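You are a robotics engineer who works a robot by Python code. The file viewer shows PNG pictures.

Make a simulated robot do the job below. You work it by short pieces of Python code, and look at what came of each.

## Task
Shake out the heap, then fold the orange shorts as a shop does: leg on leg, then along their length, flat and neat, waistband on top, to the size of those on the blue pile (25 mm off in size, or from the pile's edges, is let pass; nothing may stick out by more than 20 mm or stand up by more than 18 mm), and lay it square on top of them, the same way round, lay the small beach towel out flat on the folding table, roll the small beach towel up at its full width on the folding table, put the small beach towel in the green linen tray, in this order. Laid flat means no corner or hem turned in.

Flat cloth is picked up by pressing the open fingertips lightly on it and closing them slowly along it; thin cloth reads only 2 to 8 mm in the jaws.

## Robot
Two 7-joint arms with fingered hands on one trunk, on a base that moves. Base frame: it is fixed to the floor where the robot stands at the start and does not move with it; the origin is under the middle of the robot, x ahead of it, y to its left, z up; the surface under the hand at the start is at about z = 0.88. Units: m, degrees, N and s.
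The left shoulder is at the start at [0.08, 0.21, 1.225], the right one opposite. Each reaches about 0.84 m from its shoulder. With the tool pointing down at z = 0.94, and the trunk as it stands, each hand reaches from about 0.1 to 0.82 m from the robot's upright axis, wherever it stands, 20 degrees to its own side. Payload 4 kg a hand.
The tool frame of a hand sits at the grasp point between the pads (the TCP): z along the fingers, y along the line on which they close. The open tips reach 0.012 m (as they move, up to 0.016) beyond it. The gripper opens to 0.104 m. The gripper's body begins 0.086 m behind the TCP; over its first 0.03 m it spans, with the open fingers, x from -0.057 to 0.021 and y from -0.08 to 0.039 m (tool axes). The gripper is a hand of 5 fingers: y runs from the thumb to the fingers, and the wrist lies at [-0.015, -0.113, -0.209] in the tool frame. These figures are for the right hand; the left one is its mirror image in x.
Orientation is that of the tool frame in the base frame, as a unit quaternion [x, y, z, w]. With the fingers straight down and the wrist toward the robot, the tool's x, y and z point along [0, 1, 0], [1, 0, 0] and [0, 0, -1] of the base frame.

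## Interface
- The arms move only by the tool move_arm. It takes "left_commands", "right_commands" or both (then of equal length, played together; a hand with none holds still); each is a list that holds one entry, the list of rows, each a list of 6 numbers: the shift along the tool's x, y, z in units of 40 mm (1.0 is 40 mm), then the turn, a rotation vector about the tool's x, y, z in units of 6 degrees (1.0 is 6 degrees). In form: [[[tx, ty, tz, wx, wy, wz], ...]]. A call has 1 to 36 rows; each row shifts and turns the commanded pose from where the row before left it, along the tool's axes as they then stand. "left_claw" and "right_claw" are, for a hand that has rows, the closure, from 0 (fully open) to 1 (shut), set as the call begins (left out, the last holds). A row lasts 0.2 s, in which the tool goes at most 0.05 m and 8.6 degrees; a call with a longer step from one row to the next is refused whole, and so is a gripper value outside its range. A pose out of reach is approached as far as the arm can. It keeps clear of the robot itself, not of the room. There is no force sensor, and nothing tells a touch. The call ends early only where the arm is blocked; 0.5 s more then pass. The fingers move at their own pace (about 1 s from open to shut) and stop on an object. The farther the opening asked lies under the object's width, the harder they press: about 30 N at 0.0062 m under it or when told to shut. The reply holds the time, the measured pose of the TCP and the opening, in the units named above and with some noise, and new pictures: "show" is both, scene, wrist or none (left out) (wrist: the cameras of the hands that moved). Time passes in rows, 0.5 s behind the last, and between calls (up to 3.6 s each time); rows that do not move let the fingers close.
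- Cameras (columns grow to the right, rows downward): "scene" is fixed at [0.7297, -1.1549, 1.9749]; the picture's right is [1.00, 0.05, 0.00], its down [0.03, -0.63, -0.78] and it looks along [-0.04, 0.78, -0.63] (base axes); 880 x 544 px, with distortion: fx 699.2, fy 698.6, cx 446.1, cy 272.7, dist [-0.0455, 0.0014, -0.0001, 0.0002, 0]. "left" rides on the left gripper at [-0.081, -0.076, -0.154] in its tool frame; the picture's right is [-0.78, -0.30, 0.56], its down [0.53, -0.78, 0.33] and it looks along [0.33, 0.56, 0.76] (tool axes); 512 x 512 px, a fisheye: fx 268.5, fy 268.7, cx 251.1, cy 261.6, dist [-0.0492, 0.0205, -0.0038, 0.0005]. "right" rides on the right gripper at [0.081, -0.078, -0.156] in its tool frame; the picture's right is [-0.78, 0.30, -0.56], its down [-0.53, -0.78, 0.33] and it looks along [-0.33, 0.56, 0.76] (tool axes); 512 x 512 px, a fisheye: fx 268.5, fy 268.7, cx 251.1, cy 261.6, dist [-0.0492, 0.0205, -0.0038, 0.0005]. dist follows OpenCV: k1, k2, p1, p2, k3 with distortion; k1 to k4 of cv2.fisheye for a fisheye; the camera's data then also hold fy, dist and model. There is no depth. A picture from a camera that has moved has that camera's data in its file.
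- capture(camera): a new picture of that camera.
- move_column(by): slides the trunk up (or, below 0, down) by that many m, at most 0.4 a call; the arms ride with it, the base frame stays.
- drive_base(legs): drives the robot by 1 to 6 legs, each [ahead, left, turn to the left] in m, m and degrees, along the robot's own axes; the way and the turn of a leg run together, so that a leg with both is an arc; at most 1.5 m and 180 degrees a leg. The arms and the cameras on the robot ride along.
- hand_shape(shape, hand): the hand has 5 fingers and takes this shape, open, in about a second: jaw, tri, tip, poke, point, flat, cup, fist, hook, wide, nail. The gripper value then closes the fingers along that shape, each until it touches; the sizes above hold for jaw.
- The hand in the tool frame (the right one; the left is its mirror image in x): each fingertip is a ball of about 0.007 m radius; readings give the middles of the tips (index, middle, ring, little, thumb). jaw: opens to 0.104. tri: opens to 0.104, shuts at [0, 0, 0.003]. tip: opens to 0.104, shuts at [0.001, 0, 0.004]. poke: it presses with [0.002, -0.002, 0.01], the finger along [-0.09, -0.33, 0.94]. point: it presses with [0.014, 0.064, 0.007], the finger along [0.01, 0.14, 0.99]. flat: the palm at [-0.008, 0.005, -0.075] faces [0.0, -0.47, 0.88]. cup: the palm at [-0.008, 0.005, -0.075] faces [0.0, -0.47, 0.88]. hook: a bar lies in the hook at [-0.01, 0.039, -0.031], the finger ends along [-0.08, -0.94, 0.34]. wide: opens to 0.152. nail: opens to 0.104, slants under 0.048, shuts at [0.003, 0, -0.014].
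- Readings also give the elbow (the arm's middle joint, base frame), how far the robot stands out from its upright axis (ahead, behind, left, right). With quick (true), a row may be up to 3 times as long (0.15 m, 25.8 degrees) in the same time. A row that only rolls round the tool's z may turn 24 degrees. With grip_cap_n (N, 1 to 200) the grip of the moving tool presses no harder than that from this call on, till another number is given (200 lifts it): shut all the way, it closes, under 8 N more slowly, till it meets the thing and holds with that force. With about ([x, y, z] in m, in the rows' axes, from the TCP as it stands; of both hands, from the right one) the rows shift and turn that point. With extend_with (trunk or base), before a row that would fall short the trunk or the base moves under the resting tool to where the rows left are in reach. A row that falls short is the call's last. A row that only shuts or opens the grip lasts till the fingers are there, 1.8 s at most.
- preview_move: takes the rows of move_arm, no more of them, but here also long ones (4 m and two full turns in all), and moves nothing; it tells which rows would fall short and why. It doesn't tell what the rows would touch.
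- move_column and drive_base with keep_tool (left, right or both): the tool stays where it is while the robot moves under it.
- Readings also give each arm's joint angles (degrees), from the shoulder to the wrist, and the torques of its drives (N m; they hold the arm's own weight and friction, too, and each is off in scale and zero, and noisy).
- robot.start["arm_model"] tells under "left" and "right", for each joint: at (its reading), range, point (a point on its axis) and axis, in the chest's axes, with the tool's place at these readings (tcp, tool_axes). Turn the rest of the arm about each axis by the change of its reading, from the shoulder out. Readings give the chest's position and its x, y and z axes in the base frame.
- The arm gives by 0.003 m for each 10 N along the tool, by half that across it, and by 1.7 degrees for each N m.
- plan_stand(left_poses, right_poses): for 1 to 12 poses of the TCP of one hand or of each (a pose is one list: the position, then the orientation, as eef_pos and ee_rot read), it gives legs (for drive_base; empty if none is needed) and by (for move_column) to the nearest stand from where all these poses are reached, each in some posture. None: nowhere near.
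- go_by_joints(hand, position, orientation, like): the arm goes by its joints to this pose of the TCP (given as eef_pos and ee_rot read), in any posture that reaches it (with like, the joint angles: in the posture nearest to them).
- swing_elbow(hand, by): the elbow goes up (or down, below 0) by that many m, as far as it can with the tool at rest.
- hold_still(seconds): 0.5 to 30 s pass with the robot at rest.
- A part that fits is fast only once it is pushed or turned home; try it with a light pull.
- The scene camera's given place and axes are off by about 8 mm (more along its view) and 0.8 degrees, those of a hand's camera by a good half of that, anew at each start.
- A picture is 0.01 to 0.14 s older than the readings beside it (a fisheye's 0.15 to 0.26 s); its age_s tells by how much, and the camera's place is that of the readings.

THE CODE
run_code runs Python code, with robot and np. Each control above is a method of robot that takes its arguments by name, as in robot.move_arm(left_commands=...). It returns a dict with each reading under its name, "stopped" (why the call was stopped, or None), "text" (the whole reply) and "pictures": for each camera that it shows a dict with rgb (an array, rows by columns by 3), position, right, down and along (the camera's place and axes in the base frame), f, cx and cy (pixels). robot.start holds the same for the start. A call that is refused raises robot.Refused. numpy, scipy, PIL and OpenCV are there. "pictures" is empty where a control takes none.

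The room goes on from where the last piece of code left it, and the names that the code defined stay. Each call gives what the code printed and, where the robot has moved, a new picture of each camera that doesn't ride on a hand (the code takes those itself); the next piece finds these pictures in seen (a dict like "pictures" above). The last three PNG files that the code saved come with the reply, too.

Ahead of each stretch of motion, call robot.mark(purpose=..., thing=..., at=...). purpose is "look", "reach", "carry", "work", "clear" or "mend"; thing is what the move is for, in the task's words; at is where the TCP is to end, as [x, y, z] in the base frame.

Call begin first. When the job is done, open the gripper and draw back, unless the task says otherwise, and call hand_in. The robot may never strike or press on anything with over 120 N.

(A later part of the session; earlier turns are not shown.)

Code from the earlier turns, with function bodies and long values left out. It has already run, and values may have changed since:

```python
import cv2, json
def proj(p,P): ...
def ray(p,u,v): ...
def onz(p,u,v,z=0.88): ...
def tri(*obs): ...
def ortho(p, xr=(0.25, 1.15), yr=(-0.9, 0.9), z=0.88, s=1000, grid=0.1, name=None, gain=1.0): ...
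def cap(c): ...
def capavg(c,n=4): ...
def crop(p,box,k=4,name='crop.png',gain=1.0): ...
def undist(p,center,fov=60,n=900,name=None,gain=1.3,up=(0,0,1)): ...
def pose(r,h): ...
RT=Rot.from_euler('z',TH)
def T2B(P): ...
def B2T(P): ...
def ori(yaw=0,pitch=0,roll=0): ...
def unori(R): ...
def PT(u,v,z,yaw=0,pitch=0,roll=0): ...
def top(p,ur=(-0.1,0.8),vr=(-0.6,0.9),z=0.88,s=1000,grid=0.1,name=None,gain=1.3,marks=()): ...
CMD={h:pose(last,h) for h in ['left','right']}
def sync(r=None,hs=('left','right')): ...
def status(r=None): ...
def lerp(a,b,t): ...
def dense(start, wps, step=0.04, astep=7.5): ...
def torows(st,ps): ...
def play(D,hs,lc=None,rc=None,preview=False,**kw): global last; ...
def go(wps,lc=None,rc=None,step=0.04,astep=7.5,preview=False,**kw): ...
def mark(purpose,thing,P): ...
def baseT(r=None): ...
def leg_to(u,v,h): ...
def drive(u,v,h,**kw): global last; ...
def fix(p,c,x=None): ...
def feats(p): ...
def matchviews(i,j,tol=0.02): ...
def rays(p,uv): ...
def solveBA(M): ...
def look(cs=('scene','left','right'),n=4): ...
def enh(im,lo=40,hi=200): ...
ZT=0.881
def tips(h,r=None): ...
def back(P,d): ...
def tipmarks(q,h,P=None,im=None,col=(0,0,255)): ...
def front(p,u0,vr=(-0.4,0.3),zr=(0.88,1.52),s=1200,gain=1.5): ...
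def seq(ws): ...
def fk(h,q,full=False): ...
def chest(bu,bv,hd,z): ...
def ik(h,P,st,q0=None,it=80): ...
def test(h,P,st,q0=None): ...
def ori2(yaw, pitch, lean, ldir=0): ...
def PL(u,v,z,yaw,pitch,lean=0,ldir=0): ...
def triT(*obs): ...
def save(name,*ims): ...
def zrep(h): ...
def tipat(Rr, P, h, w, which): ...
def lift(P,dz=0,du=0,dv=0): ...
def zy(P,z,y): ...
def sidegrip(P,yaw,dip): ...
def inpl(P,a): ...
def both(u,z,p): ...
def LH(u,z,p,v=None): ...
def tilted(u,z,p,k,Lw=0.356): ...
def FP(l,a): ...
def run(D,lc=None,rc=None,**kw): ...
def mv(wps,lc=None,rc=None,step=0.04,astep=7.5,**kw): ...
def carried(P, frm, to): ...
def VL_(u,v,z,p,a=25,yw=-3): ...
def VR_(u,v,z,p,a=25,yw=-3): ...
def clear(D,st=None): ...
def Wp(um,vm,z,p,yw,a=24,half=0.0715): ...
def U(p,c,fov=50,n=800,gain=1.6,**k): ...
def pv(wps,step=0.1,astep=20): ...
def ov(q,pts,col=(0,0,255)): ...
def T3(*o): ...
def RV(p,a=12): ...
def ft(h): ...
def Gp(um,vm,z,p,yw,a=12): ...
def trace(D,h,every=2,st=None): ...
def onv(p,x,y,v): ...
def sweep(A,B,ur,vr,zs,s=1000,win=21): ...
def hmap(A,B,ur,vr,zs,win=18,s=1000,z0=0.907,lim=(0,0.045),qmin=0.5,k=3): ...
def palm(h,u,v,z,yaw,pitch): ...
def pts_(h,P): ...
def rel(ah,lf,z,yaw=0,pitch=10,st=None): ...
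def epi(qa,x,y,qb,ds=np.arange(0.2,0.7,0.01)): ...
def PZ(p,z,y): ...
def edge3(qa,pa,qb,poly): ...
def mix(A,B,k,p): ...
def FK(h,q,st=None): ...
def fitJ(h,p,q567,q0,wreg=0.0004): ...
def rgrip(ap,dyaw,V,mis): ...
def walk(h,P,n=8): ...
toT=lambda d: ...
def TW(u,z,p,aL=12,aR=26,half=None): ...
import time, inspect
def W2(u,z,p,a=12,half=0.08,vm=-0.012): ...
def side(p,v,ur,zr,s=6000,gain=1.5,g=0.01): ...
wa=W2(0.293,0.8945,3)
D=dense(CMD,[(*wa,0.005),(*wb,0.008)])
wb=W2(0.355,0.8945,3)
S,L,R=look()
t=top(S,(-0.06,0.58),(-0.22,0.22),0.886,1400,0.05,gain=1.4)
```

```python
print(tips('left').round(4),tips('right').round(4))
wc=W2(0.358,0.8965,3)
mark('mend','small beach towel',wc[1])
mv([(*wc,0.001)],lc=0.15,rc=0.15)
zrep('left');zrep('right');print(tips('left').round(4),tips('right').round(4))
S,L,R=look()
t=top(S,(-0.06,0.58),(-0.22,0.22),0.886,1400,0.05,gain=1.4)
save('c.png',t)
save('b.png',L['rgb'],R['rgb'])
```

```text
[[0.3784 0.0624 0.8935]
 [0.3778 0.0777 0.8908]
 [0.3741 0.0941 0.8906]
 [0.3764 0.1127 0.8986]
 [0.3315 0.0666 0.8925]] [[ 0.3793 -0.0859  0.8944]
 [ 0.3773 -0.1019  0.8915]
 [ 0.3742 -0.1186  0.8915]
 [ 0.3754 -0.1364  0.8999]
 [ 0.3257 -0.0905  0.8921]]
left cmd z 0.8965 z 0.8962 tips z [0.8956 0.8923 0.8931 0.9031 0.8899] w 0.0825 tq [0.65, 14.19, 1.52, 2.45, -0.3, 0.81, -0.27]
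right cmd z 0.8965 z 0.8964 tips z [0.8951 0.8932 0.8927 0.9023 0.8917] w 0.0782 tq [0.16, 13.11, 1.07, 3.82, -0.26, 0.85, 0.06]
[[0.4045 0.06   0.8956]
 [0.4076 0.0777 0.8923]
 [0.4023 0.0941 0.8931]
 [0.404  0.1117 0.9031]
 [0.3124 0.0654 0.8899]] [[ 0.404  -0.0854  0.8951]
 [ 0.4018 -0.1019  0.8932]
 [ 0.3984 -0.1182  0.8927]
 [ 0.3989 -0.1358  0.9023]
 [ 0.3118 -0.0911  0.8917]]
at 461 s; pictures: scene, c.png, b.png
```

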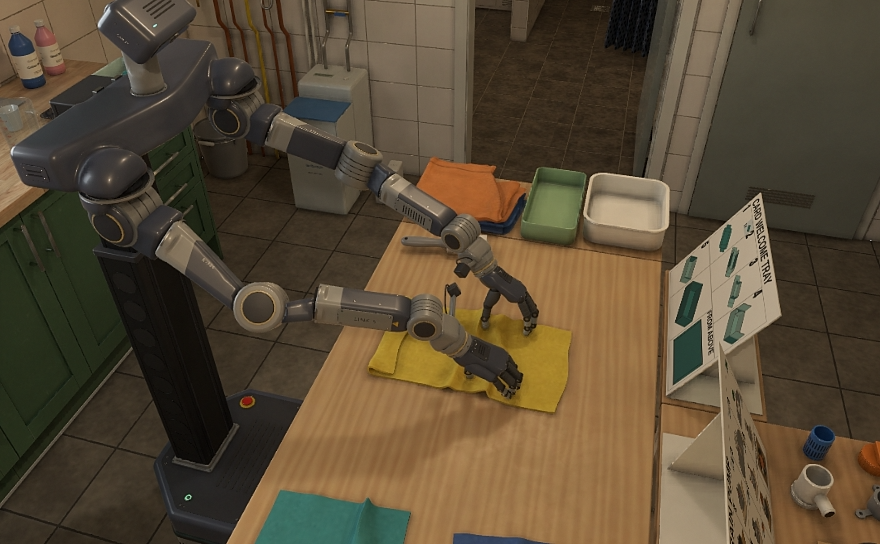

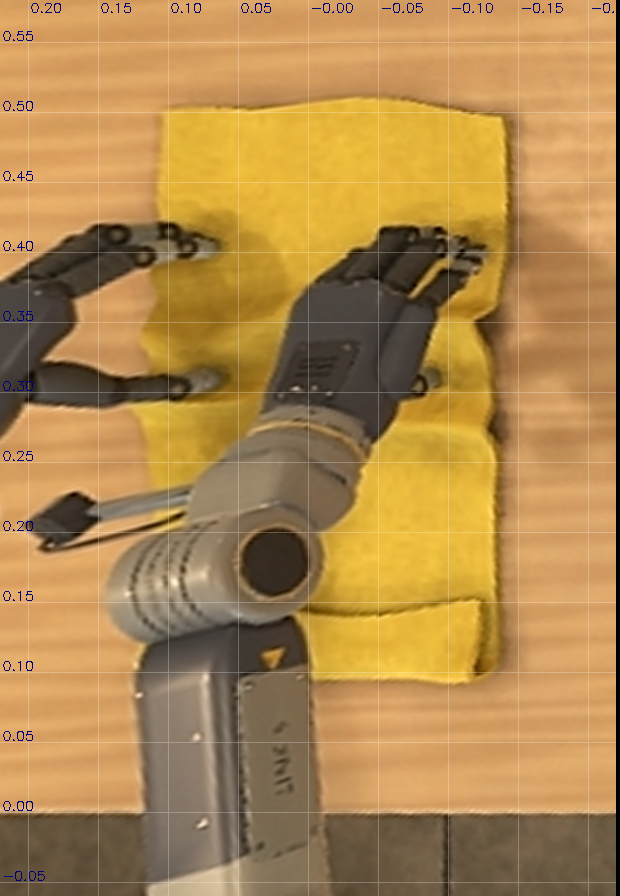

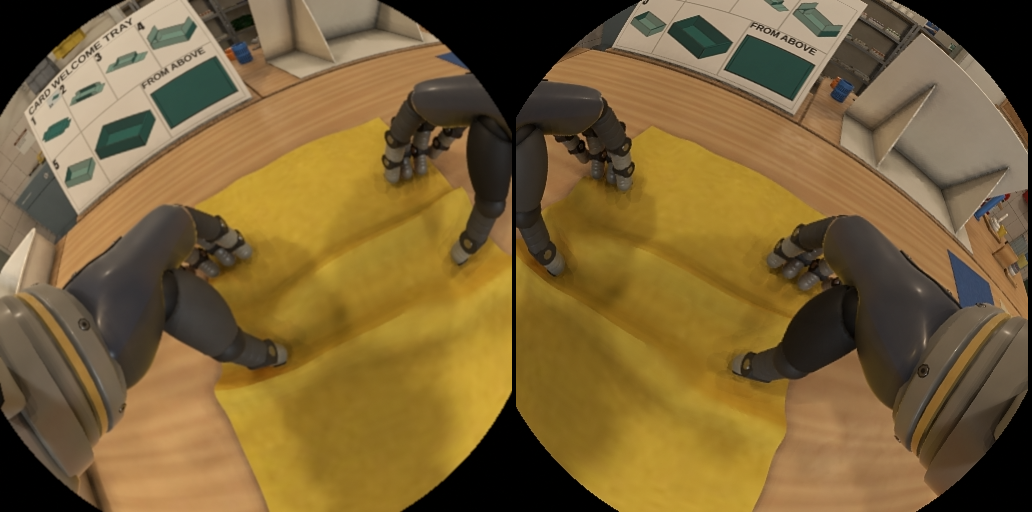

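```python
mark('mend','small beach towel',W2(0.41,0.90,-4)[1])
drive(-0.318,0.0,0,keep_tool='both')
status()
def MT(uv,z,p,w,a=12,half=0.09,vm=-0.012,which='middle'):
    Rl,Rr=RV(p,a)
    return (tipat(Rl,[uv,vm+half,z],'left',w,which),tipat(Rr,[uv,vm-half,z],'right',w,which))
wa=MT(0.407,0.8905,-4,0.088);wb=MT(0.457,0.8905,-4,0.088)
D=dense(CMD,[(*wa,0.004),(*wb,0.007)])
trace(D,'left',4);trace(D,'right',4)
print(tips('left').round(4),tips('right').round(4),B2T(wa[0][0]),B2T(wa[1][0]))
```

```text
left T [0.3561 0.0695 0.8965] ypr [  0.1   2.8 -12.4] err mm [0. 0. 0.] ang 0.0 w 0.0832 J [21, 62, -82, 58, 41, -44, 51] elb [0.   0.32 1.13]
right T [ 0.3552 -0.0935  0.8958] ypr [ 0.   3.1 12. ] err mm [0. 0. 0.] ang 0.0 w 0.0782 J [17, 48, -52, 59, 27, -52, 32] elb [-0.03 -0.29  1.07]
base T [-0.318 -0.004] -0.1 chest z 1.275 t 463.1 stopped None
l 3 [0.369 0.068 0.9  ] 0.1 [15, 66, -79, 45, 55, -47, 40] [0.02 0.29 1.15]
l 7 [0.394 0.068 0.9  ] 0.1 [9, 68, -76, 34, 60, -45, 32] [0.03 0.27 1.16]
l 9 [0.407 0.068 0.9  ] 0.1 [5, 69, -74, 27, 63, -44, 28] [0.03 0.25 1.16]
r 3 [ 0.369 -0.092  0.9  ] 0.1 [11, 56, -50, 46, 36, -55, 28] [-0.01 -0.28  1.1 ]
r 7 [ 0.394 -0.092  0.9  ] 0.2 [7, 60, -48, 35, 39, -51, 23] [ 0.01 -0.26  1.12]
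r 9 [ 0.407 -0.092  0.9  ] 0.1 [4, 63, -47, 28, 41, -49, 20] [ 0.02 -0.25  1.13]
[[0.4021 0.0623 0.8959]
 [0.406  0.0793 0.8923]
 [0.3995 0.0954 0.893 ]
 [0.4    0.1132 0.9026]
 [0.3101 0.0676 0.8901]] [[ 0.402  -0.0867  0.8947]
 [ 0.3998 -0.1033  0.8928]
 [ 0.3948 -0.1199  0.8926]
 [ 0.3966 -0.1381  0.9023]
 [ 0.3088 -0.0926  0.8908]] [0.3565567  0.06807202 0.9002421 ] [ 0.3565567  -0.09207202  0.9002421 ]
at 463 s; pictures: scene
```

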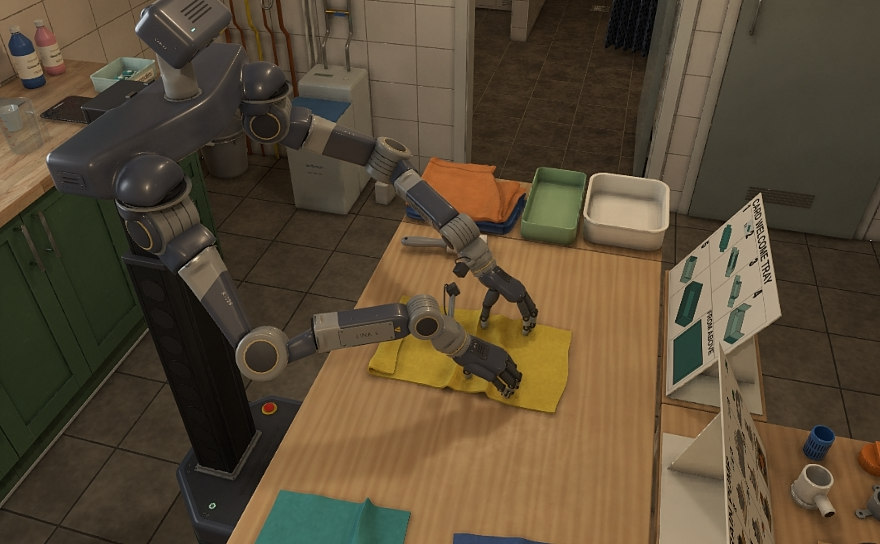

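```python
mv([(*wa,0.004),(*wb,0.007)])
zrep('left');zrep('right');print(tips('left').round(4),tips('right').round(4))
S,L,R=look()
t=top(S,(-0.06,0.60),(-0.22,0.22),0.886,1400,0.05,gain=1.4)
save('c.png',t)
save('b.png',L['rgb'],R['rgb'])
```

```text
left cmd z 0.9002 z 0.9004 tips z [0.8941 0.8905 0.8915 0.9037 0.9013] w 0.0867 tq [0.46, 14.74, 2.44, 2.75, -0.2, 0.87, -0.12]
right cmd z 0.9002 z 0.9005 tips z [0.8942 0.8909 0.8903 0.9035 0.9013] w 0.0879 tq [0.28, 13.31, 1.43, 3.9, -0.18, 1.03, 0.13]
[[0.4553 0.0602 0.8941]
 [0.4558 0.0777 0.8905]
 [0.4562 0.0928 0.8915]
 [0.456  0.1132 0.9037]
 [0.3531 0.0675 0.9013]] [[ 0.4584 -0.0859  0.8942]
 [ 0.4574 -0.1022  0.8909]
 [ 0.458  -0.118   0.8903]
 [ 0.4598 -0.138   0.9035]
 [ 0.3547 -0.0913  0.9013]]
at 465 s; pictures: scene, c.png, b.png
```

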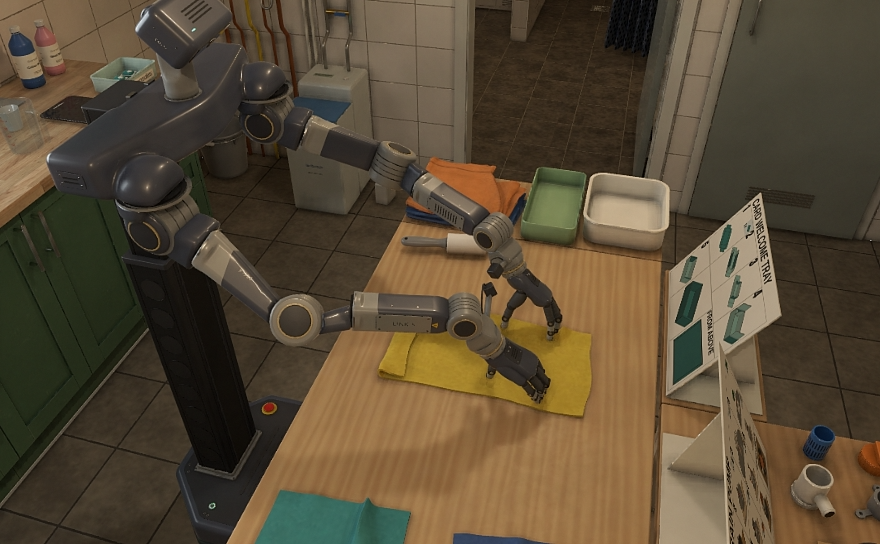

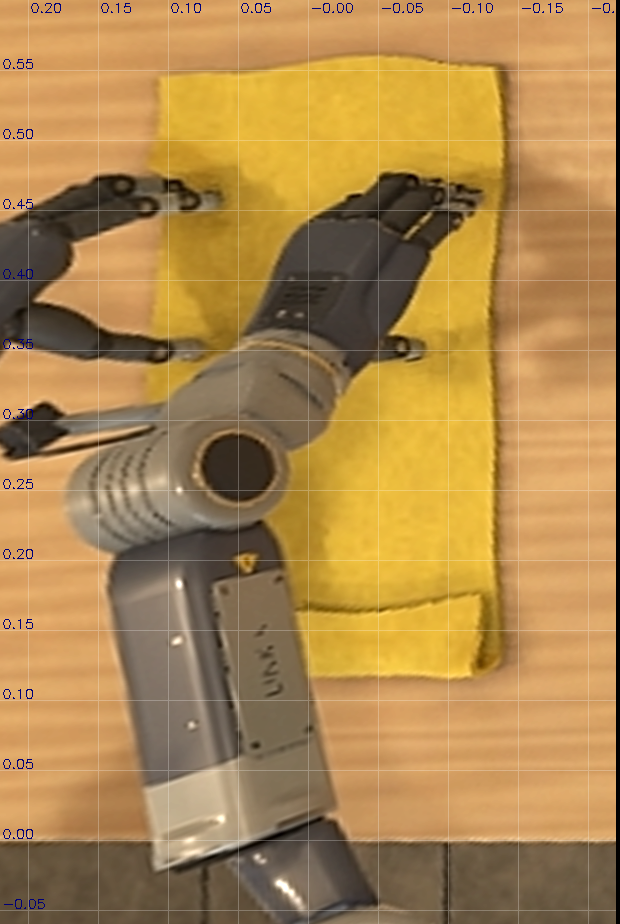

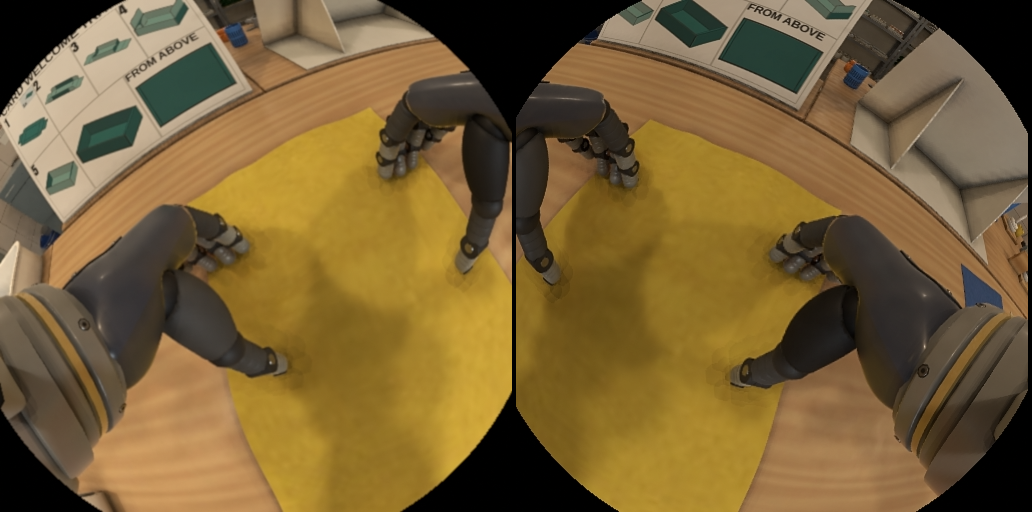

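```python
class Rod:
    def __init__(s,x,l,c=0.0145,th=0.006,mt=0.39,mc=0.6,mh=1.0,dt=3e-4):
        s.x=np.array(x,float);s.v=np.zeros_like(s.x);s.N=len(x);s.l=l;s.th=th;s.mt,s.mc,s.mh,s.dt=mt,mc,mh,dt
        s.m=np.ones(s.N);s.m[[0,-1]]=0.5
        s.kb=9.81*c**3/l/l;s.ks=6e5;s.kc=2e5
        s.st=np.zeros(s.N);s.sc={};s.so={};s.pin=None;s.obs=np.zeros((0,5));s.t=0;s.cnt=0
        s.SC=np.zeros((s.N,s.N-1));i,j=np.meshgrid(np.arange(s.N),np.arange(s.N-1),indexing='ij');s.ok=(i<j-1)|(i>j+2)
        f=np.linspace(0,s.N-1,(s.N-1)*4+1);s.W=np.maximum(0,1-np.abs(f[:,None]-np.arange(s.N)[None]))
        s.SO=None
    def copy(s):
        import copy;return copy.deepcopy(s)
    def step(s,obs,obv,pin=None):
        x,v,dt=s.x,s.v,s.dt;F=np.zeros_like(x);F[:,1]=-9.81*s.m;F-=6*v*s.m[:,None]
        e=x[1:]-x[:-1];ln=np.hypot(e[:,0],e[:,1]);t=e/ln[:,None];n=np.stack([-t[:,1],t[:,0]],1);dv=v[1:]-v[:-1]
        f=(s.ks*(ln-s.l)+150*(dv*t).sum(1))[:,None]*t
        a=np.arctan2(t[:-1,0]*t[1:,1]-t[:-1,1]*t[1:,0],(t[:-1]*t[1:]).sum(1));om=(dv*n).sum(1)/ln
        M=s.kb*(a+0.02*(om[1:]-om[:-1]));Ms=np.zeros(s.N-1);Ms[1:]+=M;Ms[:-1]-=M
        f+=(Ms/ln)[:,None]*n;F[:-1]+=f;F[1:]-=f
        pen=s.th/2-x[:,1];fn=np.maximum(0,(s.kc*pen-150*v[:,1]))*(pen>0);lim=s.mt*fn/1e5
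        s.st=np.clip(s.st+v[:,0]*dt,-lim,lim);F[:,1]+=fn;F[:,0]-=np.clip(1e5*s.st+80*v[:,0],-s.mt*fn,s.mt*fn)
        if s.cnt%15==0:
            mid=(x[1:]+x[:-1])/2;d=np.linalg.norm(x[:,None]-mid[None],axis=2);s.I,s.J=np.nonzero((d<s.l/2+s.th+0.004)&s.ok)
        s.cnt+=1;I,J=s.I,s.J
        if len(I):
            r=x[I]-x[J];b=np.clip((r*t[J]).sum(1)/ln[J],0,1);r=r-b[:,None]*e[J];d=np.hypot(r[:,0],r[:,1])+1e-9;nn=r/d[:,None];tt=np.stack([-nn[:,1],nn[:,0]],1)
            rv=v[I]-v[J]-b[:,None]*dv[J];pen=s.th-d;fn=np.maximum(0,0.5*s.kc*pen-40*(rv*nn).sum(1))*(pen>0);vt=(rv*tt).sum(1)
            lim=s.mc*fn/5e4;sp=np.clip(s.SC[I,J]+vt*dt,-lim,lim);s.SC[I,J]=sp
            f=fn[:,None]*nn-np.clip(5e4*sp+30*vt,-s.mc*fn,s.mc*fn)[:,None]*tt
            np.add.at(F,I,f);np.add.at(F,J,-f*(1-b)[:,None]);np.add.at(F,J+1,-f*b[:,None])
        s.Fo=0
        if len(obs):
            if s.SO is None or s.SO.shape[1]!=len(obs): s.SO=np.zeros((len(s.W),len(obs)))
            P=s.W@x;V=s.W@v;A=obs[:,0:2];E=obs[:,2:4]-A
            r=P[:,None]-A[None];b=np.clip((r*E).sum(2)/((E*E).sum(1)+1e-12),0,1);r=r-b[...,None]*E;d=np.hypot(r[...,0],r[...,1])+1e-9
            pen=obs[:,4]+s.th/2-d;I,J=np.nonzero(pen>0);SO=np.zeros_like(s.SO)
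            if len(I):
                nn=r[I,J]/d[I,J][:,None];tt=np.stack([-nn[:,1],nn[:,0]],1);bb=b[I,J][:,None];rv=V[I]-obv[J,0:2]*(1-bb)-obv[J,2:4]*bb
                fn=np.maximum(0,0.4*s.kc*pen[I,J]-30*(rv*nn).sum(1));vt=(rv*tt).sum(1);lim=s.mh*fn/5e4;sp=np.clip(s.SO[I,J]+vt*dt,-lim,lim);SO[I,J]=sp
                f=fn[:,None]*nn-np.clip(5e4*sp+20*vt,-s.mh*fn,s.mh*fn)[:,None]*tt;F+=s.W[I].T@f;s.Fo=f.sum(0)/9.81/s.N
            s.SO=SO
        if pin is not None:
            for i,p in pin: F[i]+=1e5*(p-x[i])-150*v[i]
        v+=F/s.m[:,None]*dt;x+=v*dt;s.t+=dt
    def go(s,fo,T,fp=None,snaps=None,ns=1):
        n=int(T/s.dt);o0=fo(0) if fo else np.zeros((0,5));K=10
        for k in range(0,n,K):
            o1=fo(min(1,(k+K)/n)) if fo else o0;ov=(o1-o0)/(K*s.dt);pn=fp(min(1,(k+K)/n)) if fp else None
            for q in range(K): s.step(o0+(o1-o0)*q/K,ov,pn)
            o0=o1;s.obs=o0
            if snaps is not None and int((k+K)/n*ns+1e-9)>int(k/n*ns+1e-9): snaps.append((s.x.copy(),o0.copy(),s.th))
        return s
    def turn(s):
        e=np.diff(s.x,axis=0);a=np.unwrap(np.arctan2(e[:,1],e[:,0]));return round(np.degrees(a[-1]-a[0]))
def draw(snaps,ur,zmax=0.08,sc=1800,cols=6):
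    ims=[]
    for x,o,th in snaps:
        u0=ur[0] if ur[0] is not None else x[:,0].min()-0.04;wd=ur[1]-ur[0] if ur[0] is not None else ur[1]
        im=np.full((int((zmax+0.01)*sc),int(wd*sc),3),255,np.uint8);f=lambda p:(int((p[0]-u0)*sc),int((zmax-p[1])*sc))
        for u in np.arange(np.ceil(u0/0.02)*0.02,u0+wd,0.02): cv2.line(im,f((u,0)),f((u,zmax)),(230,230,230),1);cv2.putText(im,f'{u*100:.0f}',f((u,-0.008)),0,0.35,(0,0,0),1)
        cv2.line(im,f((u0,0)),f((u0+wd,0)),(0,0,0),1)
        for k in o: cv2.line(im,f(k[:2]),f(k[2:4]),(130,130,150),int(2*k[4]*sc))
        for i in range(len(x)-1): cv2.line(im,f(x[i]),f(x[i+1]),(230,180,0),max(1,int(th*sc*0.8)))
        for i in range(len(x)-1): cv2.line(im,f(x[i]),f(x[i+1]),(120,60,0),1)
        cv2.circle(im,f(x[0]),3,(255,0,0),-1);im[0]=0;im[:,0]=0;ims.append(im)
    while len(ims)%cols: ims.append(np.full_like(ims[0],255))
    return np.vstack([np.hstack(ims[i:i+cols]) for i in range(0,len(ims),cols)])
def folded(N,l,nf,uf,h=0.02,th=0.006):
    # node 0 is the near hem; nf segments lie on top, one stands
    x=[(uf+(nf-i)*l,th/2+l) for i in range(nf+1)]+[(uf+i*l,th/2) for i in range(N-nf-1)];return np.array(x)
t0=time.time();sn=[]
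for c in [0.0125,0.0145,0.017]:
  for l,nf in [(0.018,3),(0.0125,4)]:
    r=Rod(folded(int(0.5/l)+1,l,nf,0.12),l,c);r.go(None,1.0,snaps=sn)
print(time.time()-t0);save('a.png',draw(sn,(0.04,0.21)))
```

```text
9.308454513549805
at 465 s; pictures: a.png
```

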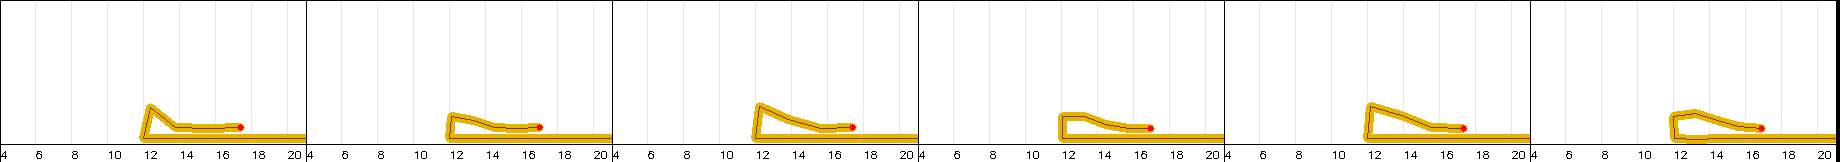

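```python
PS=[(0.018,0.0145,0.005,3),(0.018,0.019,0.005,3),(0.018,0.017,0.009,3),(0.0125,0.016,0.006,4)]
def mk(ps,uf=0.12,L=0.5,nf=None,**k):
    l,c,th,n=ps;r=Rod(folded(int(L/l)+1,l,nf or n,uf,th=th),l,c,th,**k);r.go(None,0.4);return r
R0=[mk(p) for p in PS]
def path(pts):
    pts=np.array(pts,float);ts=np.linspace(0,1,len(pts))
    return lambda t:np.array([np.interp(t,ts,pts[:,k]) for k in range(pts.shape[1])])
def fing(p,ang=10): return np.array([[p[0],p[1],p[0]+0.04*np.sin(np.radians(ang)),p[1]+0.04*np.cos(np.radians(ang)),0.007]])
t0=time.time();sn=[]
for r0 in R0:
    r=r0.copy();pp=path([(0.16,0.035),(0.16,0.019),(0.14,0.019),(0.12,0.02),(0.10,0.021),(0.08,0.021),(0.06,0.02),(0.04,0.02),(0.04,0.04)])
    r.go(lambda t:fing(pp(t)),1.8,snaps=sn,ns=8);print(r.x[0],r.x[-1]-r0.x[-1])
print(time.time()-t0);save('a.png',draw(sn,(0.0,0.19),0.06,1250,8))
```

```text
[0.15469263 0.00737559] [-1.83835568e-08 -1.24320497e-11]
[0.04794987 0.0024754 ] [-2.20305630e-08 -1.47772974e-11]
[0.05515256 0.0133905 ] [-8.83815842e-02 -1.90744248e-09]
[0.05745816 0.00297528] [-4.18048929e-11 -3.86019341e-14]
17.658217668533325
at 465 s; pictures: a.png
```

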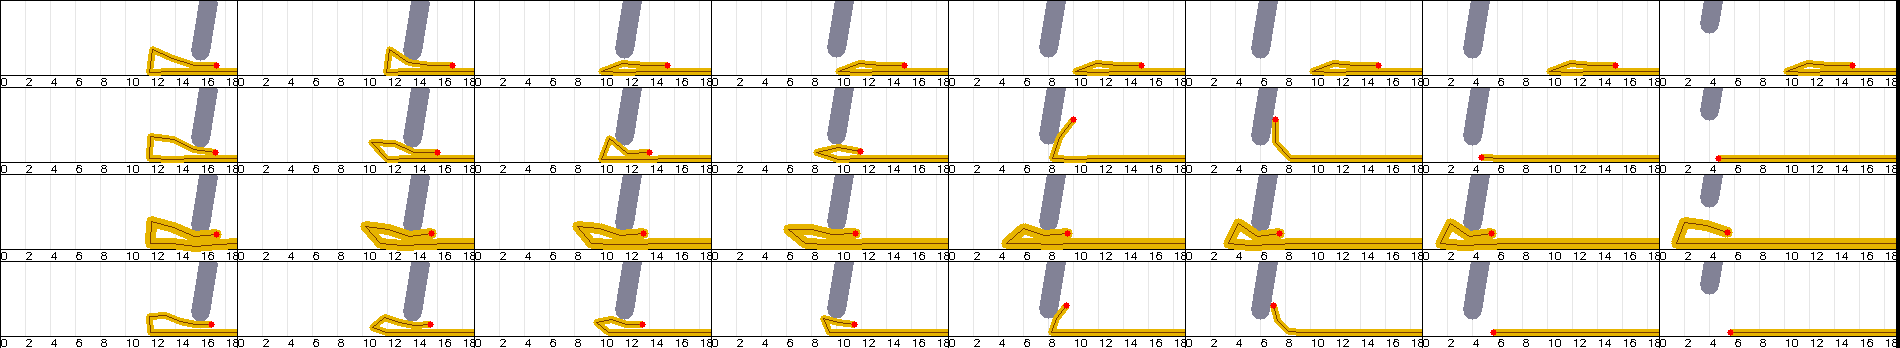

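```python
t0=time.time();sn=[]
for zz in [0.0145,0.017]:
  for r0 in R0:
    r=r0.copy();pp=path([(0.19,zz),(0.165,zz),(0.14,zz),(0.12,zz),(0.10,zz),(0.08,zz),(0.06,zz),(0.04,zz),(0.02,0.02)])
    r.go(lambda t:fing(pp(t),15),1.8,snaps=sn,ns=8);print(r.x[0].round(3),(r.x[-1]-r0.x[-1]).round(3),r.turn())
print(time.time()-t0);save('a.png',draw(sn,(0.0,0.19),0.06,1250,8))
```

```text
[0.047 0.002] [-0.001 -0.   ] 0
[0.048 0.002] [-0. -0.] 0
[0.046 0.004] [-0.001 -0.   ] 0
[0.057 0.003] [-0. -0.] 0
[0.155 0.007] [-0. -0.] 180
[0.048 0.002] [-0. -0.] 0
[0.048 0.004] [-0. -0.] 0
[0.057 0.003] [-0. -0.] 0
32.34928035736084
at 465 s; pictures: a.png
```

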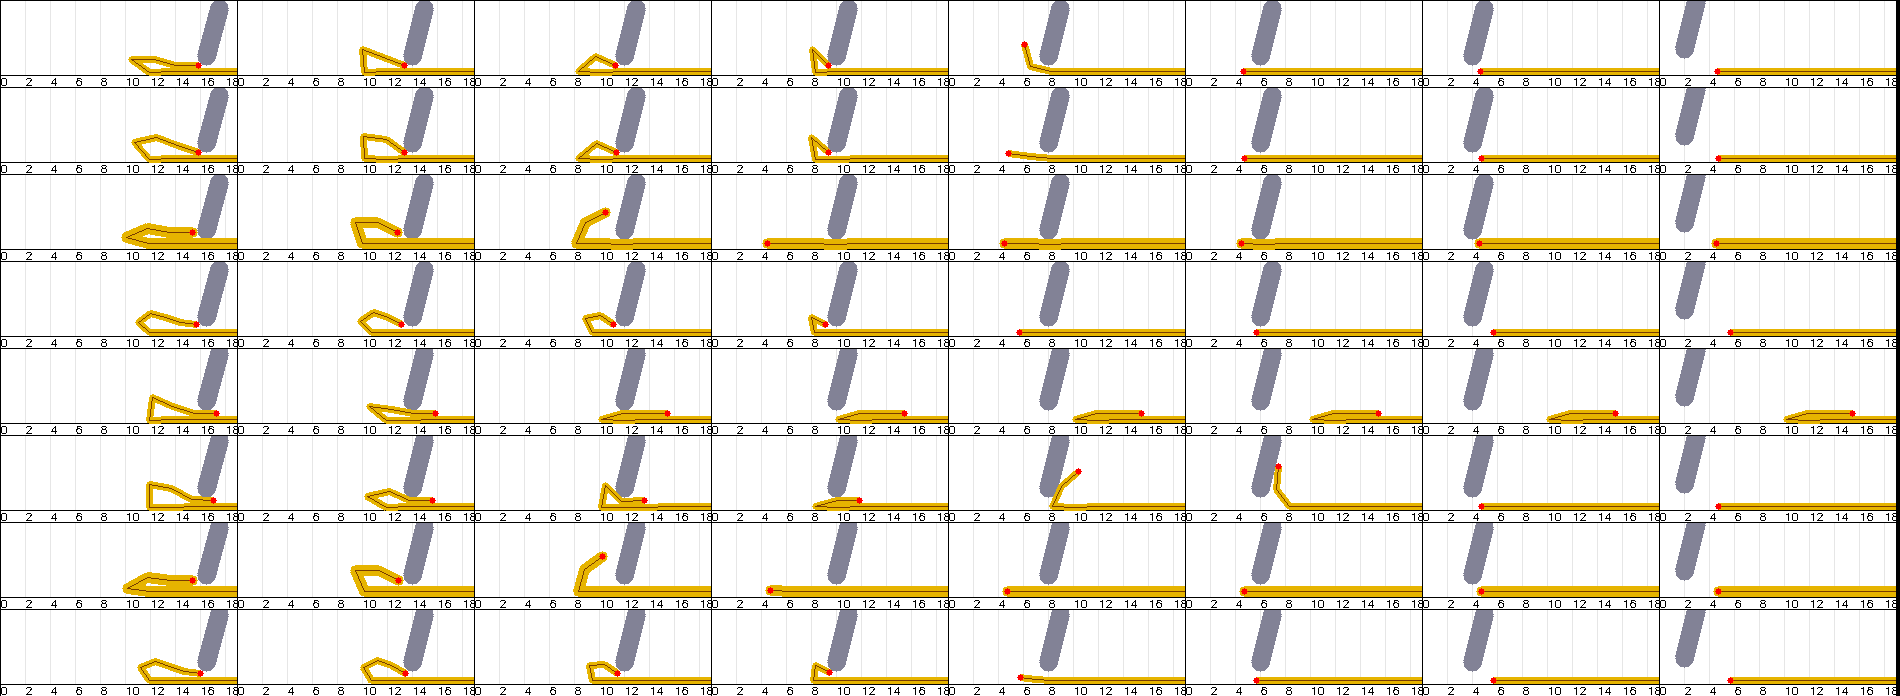

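```python
def jaw(k):
    # k: thumb u,z, finger u,z (tip centres)
    a=np.array(k[:2]);b=np.array(k[2:4]);d=np.linalg.norm(b-a);y=(b-a)/d;up=np.array([-y[1],y[0]]);m=(a+b)/2;h=d/2
    P=lambda yy,zz:m+y*yy+up*zz
    f=np.clip((0.059-h)/0.052,0,1);af=np.radians(8+22*f);at=np.radians(-10+40*f)
    b2=b+0.045*(np.sin(af)*y+np.cos(af)*up);a2=a+0.03*(-np.sin(at)*y+np.cos(at)*up)
    return np.array([[*b,*b2,0.007],[*b2,*P(0.03,0.085),0.008],[*a,*a2,0.007],[*a2,*P(-0.03,0.085),0.009]])
PS=[(0.018,0.0145,0.005,3),(0.018,0.019,0.005,3),(0.018,0.017,0.009,3),(0.0125,0.016,0.006,5)]
R0=[mk(p) for p in PS]
def trial(keys,T,ns=8,Rs=None,ur=(0.08,0.27),zmax=0.07,fo=jaw,after=None):
    sn=[];out=[]
    for r0 in Rs or R0:
        r=r0.copy();pp=path(keys);r.SO=None
        r.go(lambda t:fo(pp(t)),T,snaps=sn,ns=ns);print(r.x[0].round(3),(r.x[-1]-r0.x[-1]).round(3),r.turn());out.append(r)
    save('a.png',draw(sn,ur,zmax,1250,min(ns,8)));return out
for r in R0: print(r.x[0].round(3))
keys=[(0.09,0.012,0.19,0.0135),(0.108,0.012,0.178,0.0135),(0.122,0.016,0.178,0.0135),(0.136,0.024,0.178,0.0135),(0.15,0.032,0.18,0.0135),(0.168,0.034,0.20,0.02),(0.19,0.03,0.24,0.03),(0.21,0.028,0.27,0.04),(0.21,0.07,0.27,0.08)]
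o=trial(keys,2.4)
```

```text
[0.174 0.007]
[0.173 0.007]
[0.173 0.013]
[0.182 0.009]
[0.185 0.007] [0.002 0.   ] 180
[0.184 0.007] [0.006 0.   ] 361
[0.266 0.013] [-0.005 -0.   ] 180
[0.191 0.009] [0.001 0.   ] 360
at 465 s; pictures: a.png
```

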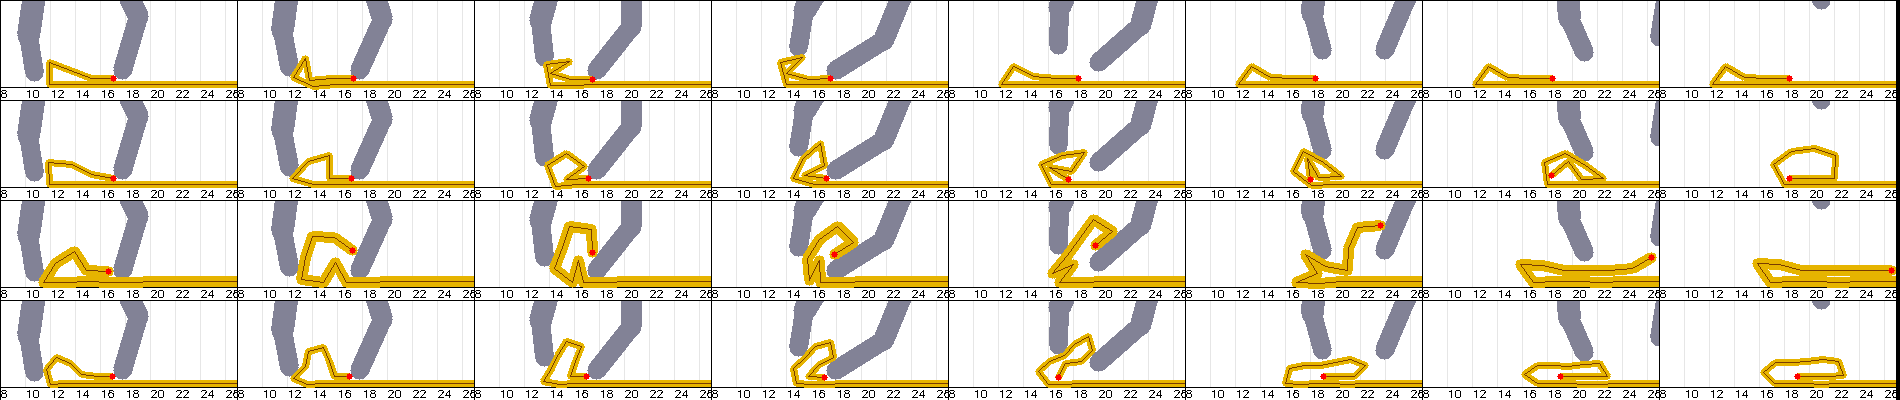

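```python
def jk(u,z,p,d):
    # middle between the tip centres, pitch, distance of the tip centres
    y=np.array([np.cos(np.radians(p)),np.sin(np.radians(p))]);m=np.array([u,z]);return (*(m-y*d/2),*(m+y*d/2))
def jaw2(k): return jaw(jk(*k))
def trial2(fk_,T,ns=8,Rs=None,ur=(0.08,0.27),zmax=0.08,fo=jaw2,name='a.png'):
    sn=[];out=[]
    for r0 in Rs or R0:
        r=r0.copy();pp=path(fk_(r0));r.SO=None
        r.go(lambda t:fo(pp(t)),T,snaps=sn,ns=ns);print(r.x[0].round(3),(r.x[-1]-r0.x[-1]).round(3),r.turn());out.append(r)
    save(name,draw(sn,ur,zmax,1250,min(ns,8)));return out
def keys(r):
    d=0.014+2*r.th-0.0012
    return [(0.130,0.0145,12,0.06),(0.130,0.0145,16,0.04),(0.130,0.015,20,d),(0.15,0.036,5,d),(0.175,0.04,-10,d),(0.20,0.028,-20,d),(0.215,0.028,-15,0.06),(0.215,0.05,-15,0.08),(0.215,0.09,-15,0.08)]
o=trial2(keys,2.4)
```

```text
[0.189 0.007] [0.008 0.   ] 180
[0.197 0.007] [0.007 0.   ] 180
[0.196 0.013] [0.007 0.   ] 180
[0.203 0.009] [0.004 0.   ] 180
at 465 s; pictures: a.png
```

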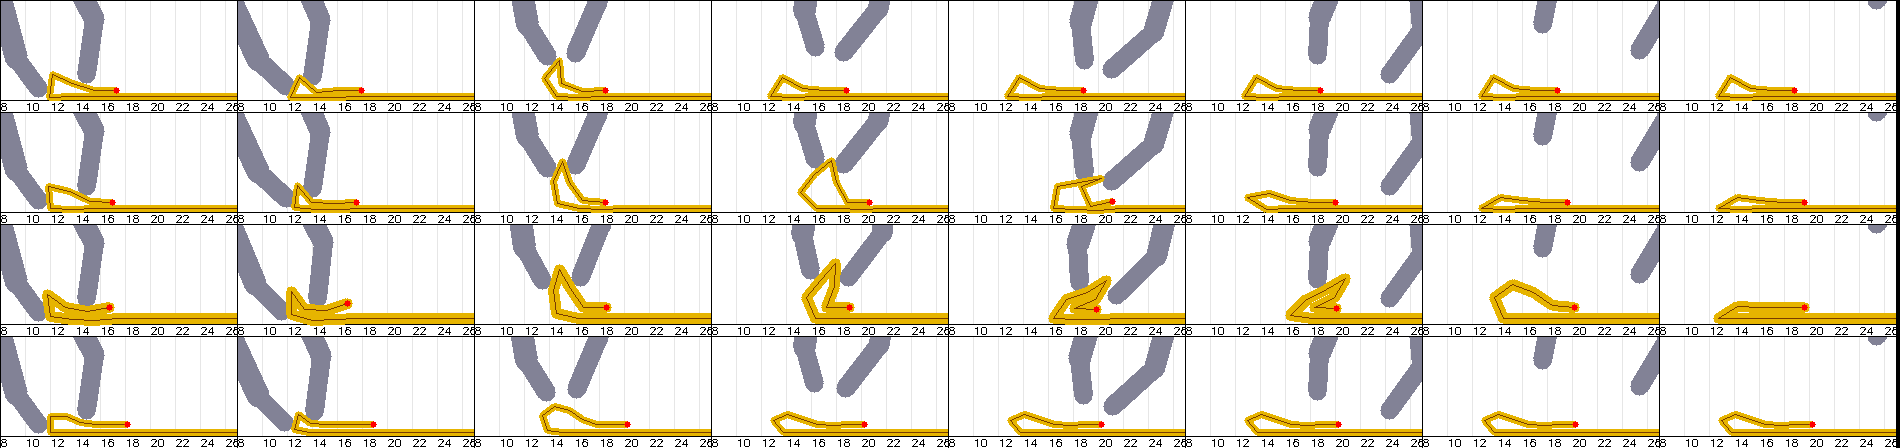

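```python
def keys(r):
    d=0.014+2*r.th-0.003;zf=2*r.th+0.0062
    def K(ut,zt,uf,zf): return (ut,zt,uf,zf)
    uf=0.15
    a=[K(0.10,0.0075,uf,0.035),K(0.105,0.0075,uf,zf),K(0.117,0.0085,uf,zf),K(0.122,zf-0.002,uf,zf),K(uf-d,zf+0.001,uf,zf)]
    a+=[jk(0.15,0.04,0,d),jk(0.175,0.052,-5,d),jk(0.20,0.045,-10,d),jk(0.222,0.033,-15,d),jk(0.228,0.035,-10,0.05),jk(0.228,0.045,-5,0.08),jk(0.228,0.08,-5,0.08),jk(0.228,0.1,-5,0.08)]
    return a
o=trial2(keys,3.0,ns=16,fo=jaw)
```

```text
[0.178 0.007] [0.007 0.   ] 180
[0.194 0.007] [0.006 0.   ] 361
[0.19  0.013] [ 0.006 -0.   ] 180
[0.185 0.009] [0.002 0.   ] 360
at 465 s; pictures: a.png
```

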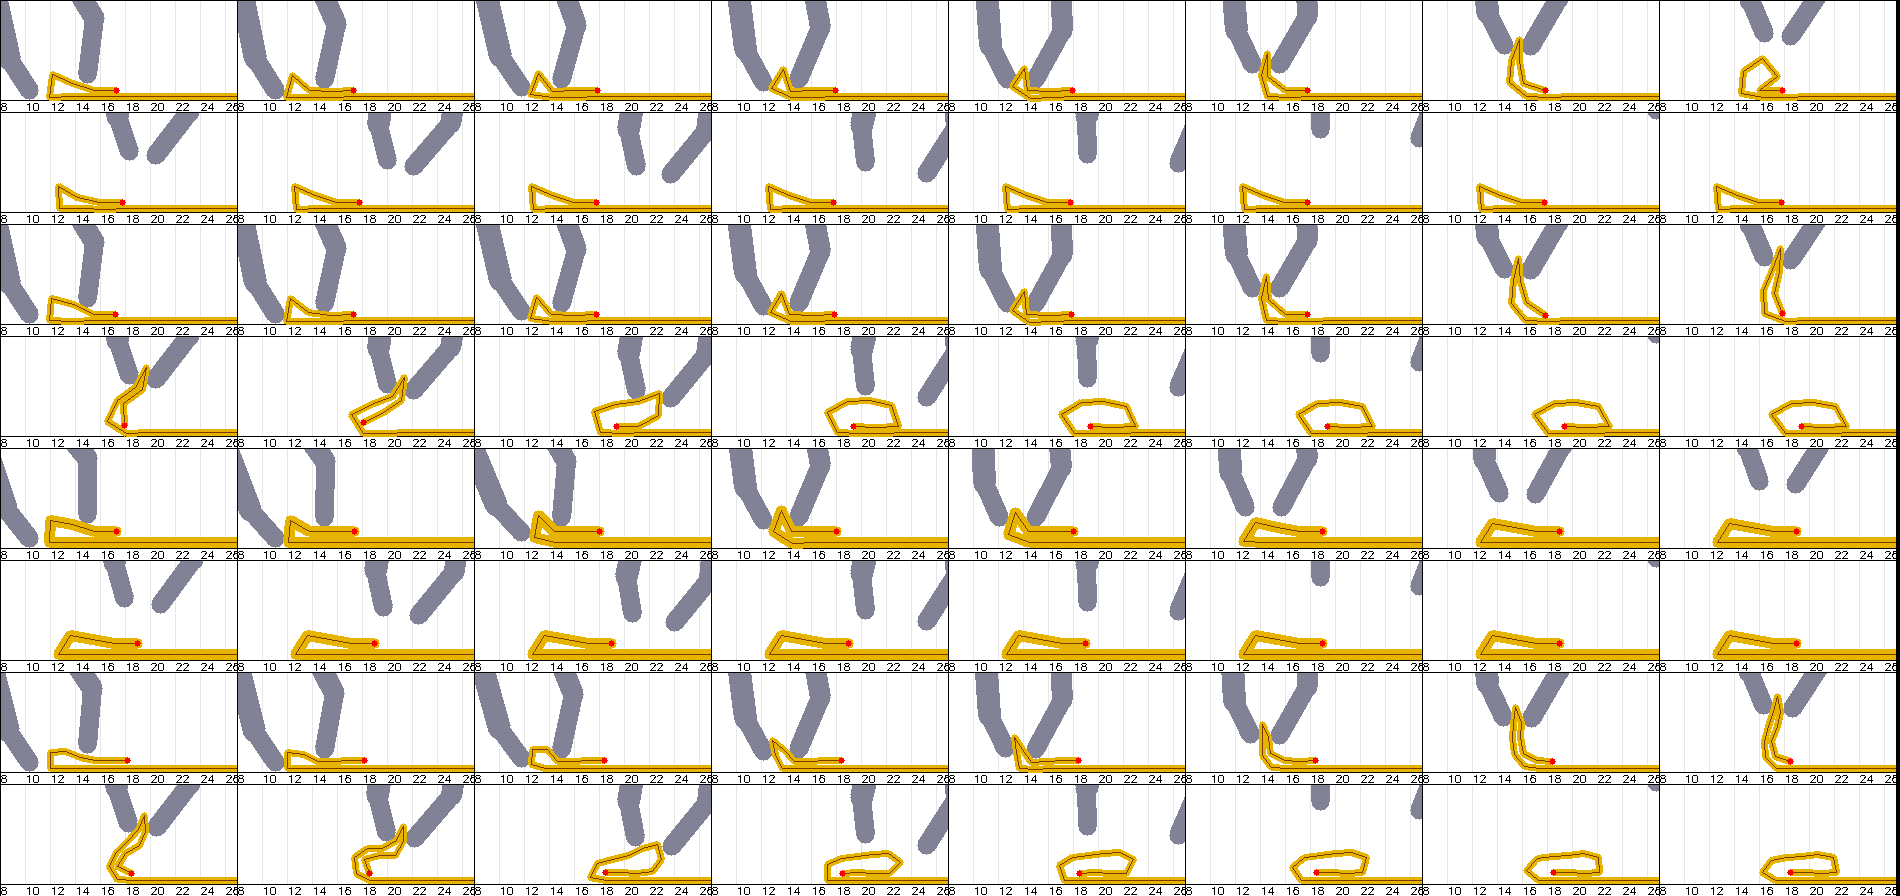

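```python
def core(ps,L=0.5,**k):
    l,c,th,n=ps;N=int(L/l)+1;n=n if l<0.015 else 3;u0=0.12
    x=[(u0+l*0.7+i*l,th*1.5) for i in range(n)];uf=x[-1][0];x+=[(uf+0.3*l,th*1.5+l*0.95)]
    top_=[(uf+0.3*l-(i+1)*l,th*1.5+l*0.95) for i in range(n)];x+=top_;ur=top_[-1][0];x+=[(ur-0.3*l,max(th/2,th*1.5))]
    x+=[(ur+0.6*l+i*l,th/2) for i in range(N-len(x))]
    r=Rod(np.array(x),l,c,th,**k);r.go(None,0.5);return r
def flat(k):
    # k: fingertip u, underside height at the tips, slope (deg, tips up positive)
    s=np.radians(k[2]);d=np.array([np.cos(s),np.sin(s)]);n=np.array([-d[1],d[0]]);t=np.array([k[0],k[1]+0.007])
    a=t-0.08*d+0.006*n;b=t-0.15*d+0.01*n
    return np.array([[*t,*a,0.007],[*a,*b,0.008]])
def bump(r):
    z=r.x[:,1];m=z>r.th*1.1;return r.x[m,0].min()-r.th/2,r.x[m,0].max()+r.th/2,z.max()+r.th/2
C0=[core(PS[0]),o[1],core(PS[2]),o[3]]
for r in C0: print(np.round(bump(r),3),r.turn())
def stroke(r,sn,sq=0.005,d=0.18,grow=0.008,slope=3,ns=8,T=2.0):
    u0,u1,h=bump(r);uc=(u0+u1)/2;z=h-sq
    pp=path([(uc+0.01,h+0.012,slope),(uc+0.012,z,slope)]+[(uc+0.012+d*k/5,z+grow*k/5,slope) for k in range(1,6)]+[(uc+0.012+d,z+grow+0.02,slope),(uc+0.012+d,z+grow+0.04,slope)])
    r.SO=None;r.go(lambda t:flat(pp(t)),T,snaps=sn,ns=ns);print(np.round(bump(r),3),r.turn(),r.x[-1].round(3))
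sn=[];C1=[]
for r0 in C0:
    r=r0.copy();stroke(r,sn,sq=0.006,grow=0.004);stroke(r,sn,sq=0.008,grow=0.004);C1.append(r)
save('a.png',draw(sn,(None,0.19),0.07,1250,8))
```

```text
[0.126 0.185 0.021] 360
[0.168 0.232 0.029] 361
[0.108 0.173 0.035] 360
[0.159 0.225 0.026] 360
[0.112 0.189 0.015] 360 [0.473 0.002]
[0.293 0.369 0.015] 360 [0.653 0.002]
[0.171 0.232 0.031] 361 [0.54  0.002]
[0.171 0.232 0.031] 361 [0.54  0.002]
[0.095 0.173 0.027] 361 [0.473 0.004]
[0.276 0.353 0.028] 361 [0.65  0.004]
[0.174 0.242 0.026] 360 [0.547 0.003]
[0.177 0.246 0.026] 360 [0.547 0.003]
at 465 s; pictures: a.png
```

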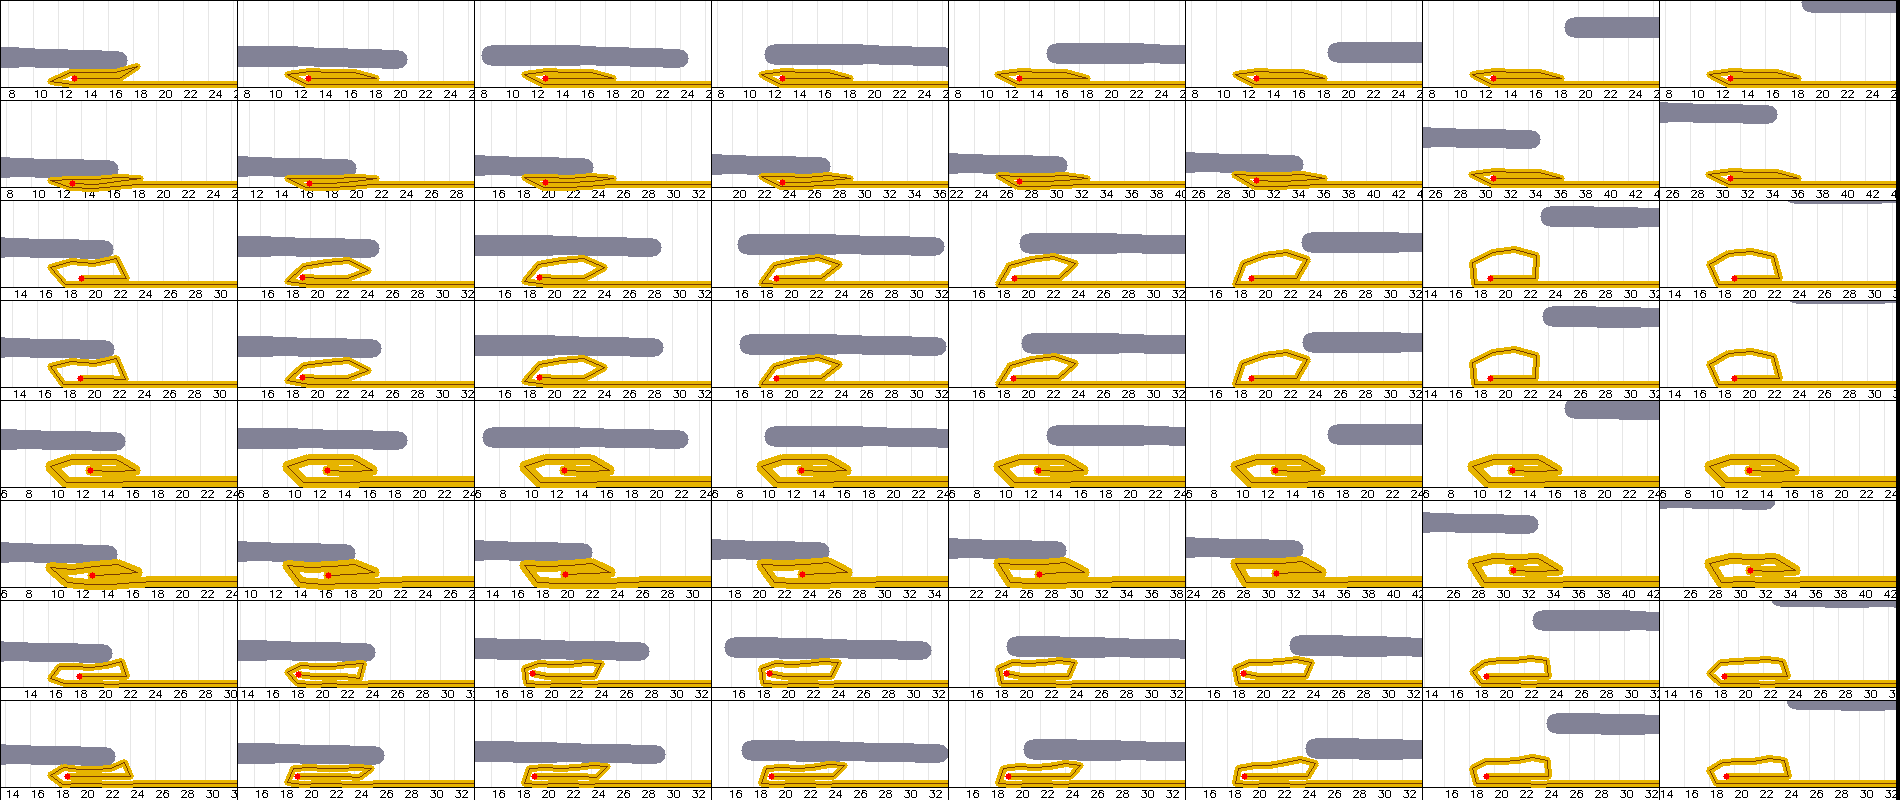

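```python
def cyc(r,sn,p0=30,p1=-30,f=0.6,adv=0.04,push=0.02,ns=4,T=1.6,up=0.004):
    u0,u1,h=bump(r);De=((u1-u0)+h)/2;d=0.014+f*De;zf=r.th+0.009
    y0=np.array([np.cos(np.radians(p0)),np.sin(np.radians(p0))]);y1=np.array([np.cos(np.radians(p1)),np.sin(np.radians(p1))])
    a0=np.array([u0-0.012,0.0078]);a1=np.array([u0+0.010,0.0085]);D0=(u1-u0)+0.03
    m=a1+y0*d/2;m1=np.array([m[0]+adv,max(m[1],zf-y1[1]*d/2)]);mm=(m+m1)/2;mm[1]=max(mm[1],De/2)+up
    K=[(*(a0+[0,0.04]),*(a0+y0*D0+[0,0.04])),(*a0,*(a0+y0*D0)),(*a1,*(a1+y0*d)),jk(*mm,(p0+p1)/2,d),jk(*m1,p1,d)]
    e=np.array(K[-1]);K+=[e+[push,0.002,push+0.025,0.004],e+[push,0.04,push+0.03,0.04]]
    pp=path(K);r.SO=None;r.go(lambda t:jaw(pp(t)),T,snaps=sn,ns=ns);r.obs=np.zeros((0,5))
    b=np.round(bump(r),3);return (r.turn(),round(b[1]-b[0],3),b[2],round(r.x[-1,0],3))
C0=[core(PS[0]),o[1],core(PS[2]),o[3]]
t0=time.time();sn=[]
for r0 in C0:
    r=r0.copy();print([cyc(r,sn,ns=6) for k in range(4)])
print(time.time()-t0);save('a.png',draw(sn,(None,0.15),0.07,1050,12))
```

```text
[(360, np.float64(0.077), np.float64(0.016), np.float64(0.498)), (360, np.float64(0.061), np.float64(0.027), np.float64(0.505)), (360, np.float64(0.077), np.float64(0.016), np.float64(0.534)), (361, np.float64(0.077), np.float64(0.016), np.float64(0.57))]
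[(368, np.float64(0.07), np.float64(0.026), np.float64(0.561)), (363, np.float64(0.062), np.float64(0.029), np.float64(0.583)), (360, np.float64(0.067), np.float64(0.026), np.float64(0.632)), (360, np.float64(0.076), np.float64(0.022), np.float64(0.66))]
[(361, np.float64(0.077), np.float64(0.029), np.float64(0.553)), (360, np.float64(0.077), np.float64(0.029), np.float64(0.611)), (360, np.float64(0.081), np.float64(0.033), np.float64(0.676)), (360, np.float64(0.095), np.float64(0.028), np.float64(0.749))]
[(360, np.float64(0.068), np.float64(0.026), np.float64(0.595)), (360, np.float64(0.075), np.float64(0.024), np.float64(0.659)), (367, np.float64(0.077), np.float64(0.026), np.float64(0.725)), (360, np.float64(0.082), np.float64(0.024), np.float64(0.784))]
79.2710816860199
at 465 s; pictures: a.png
```

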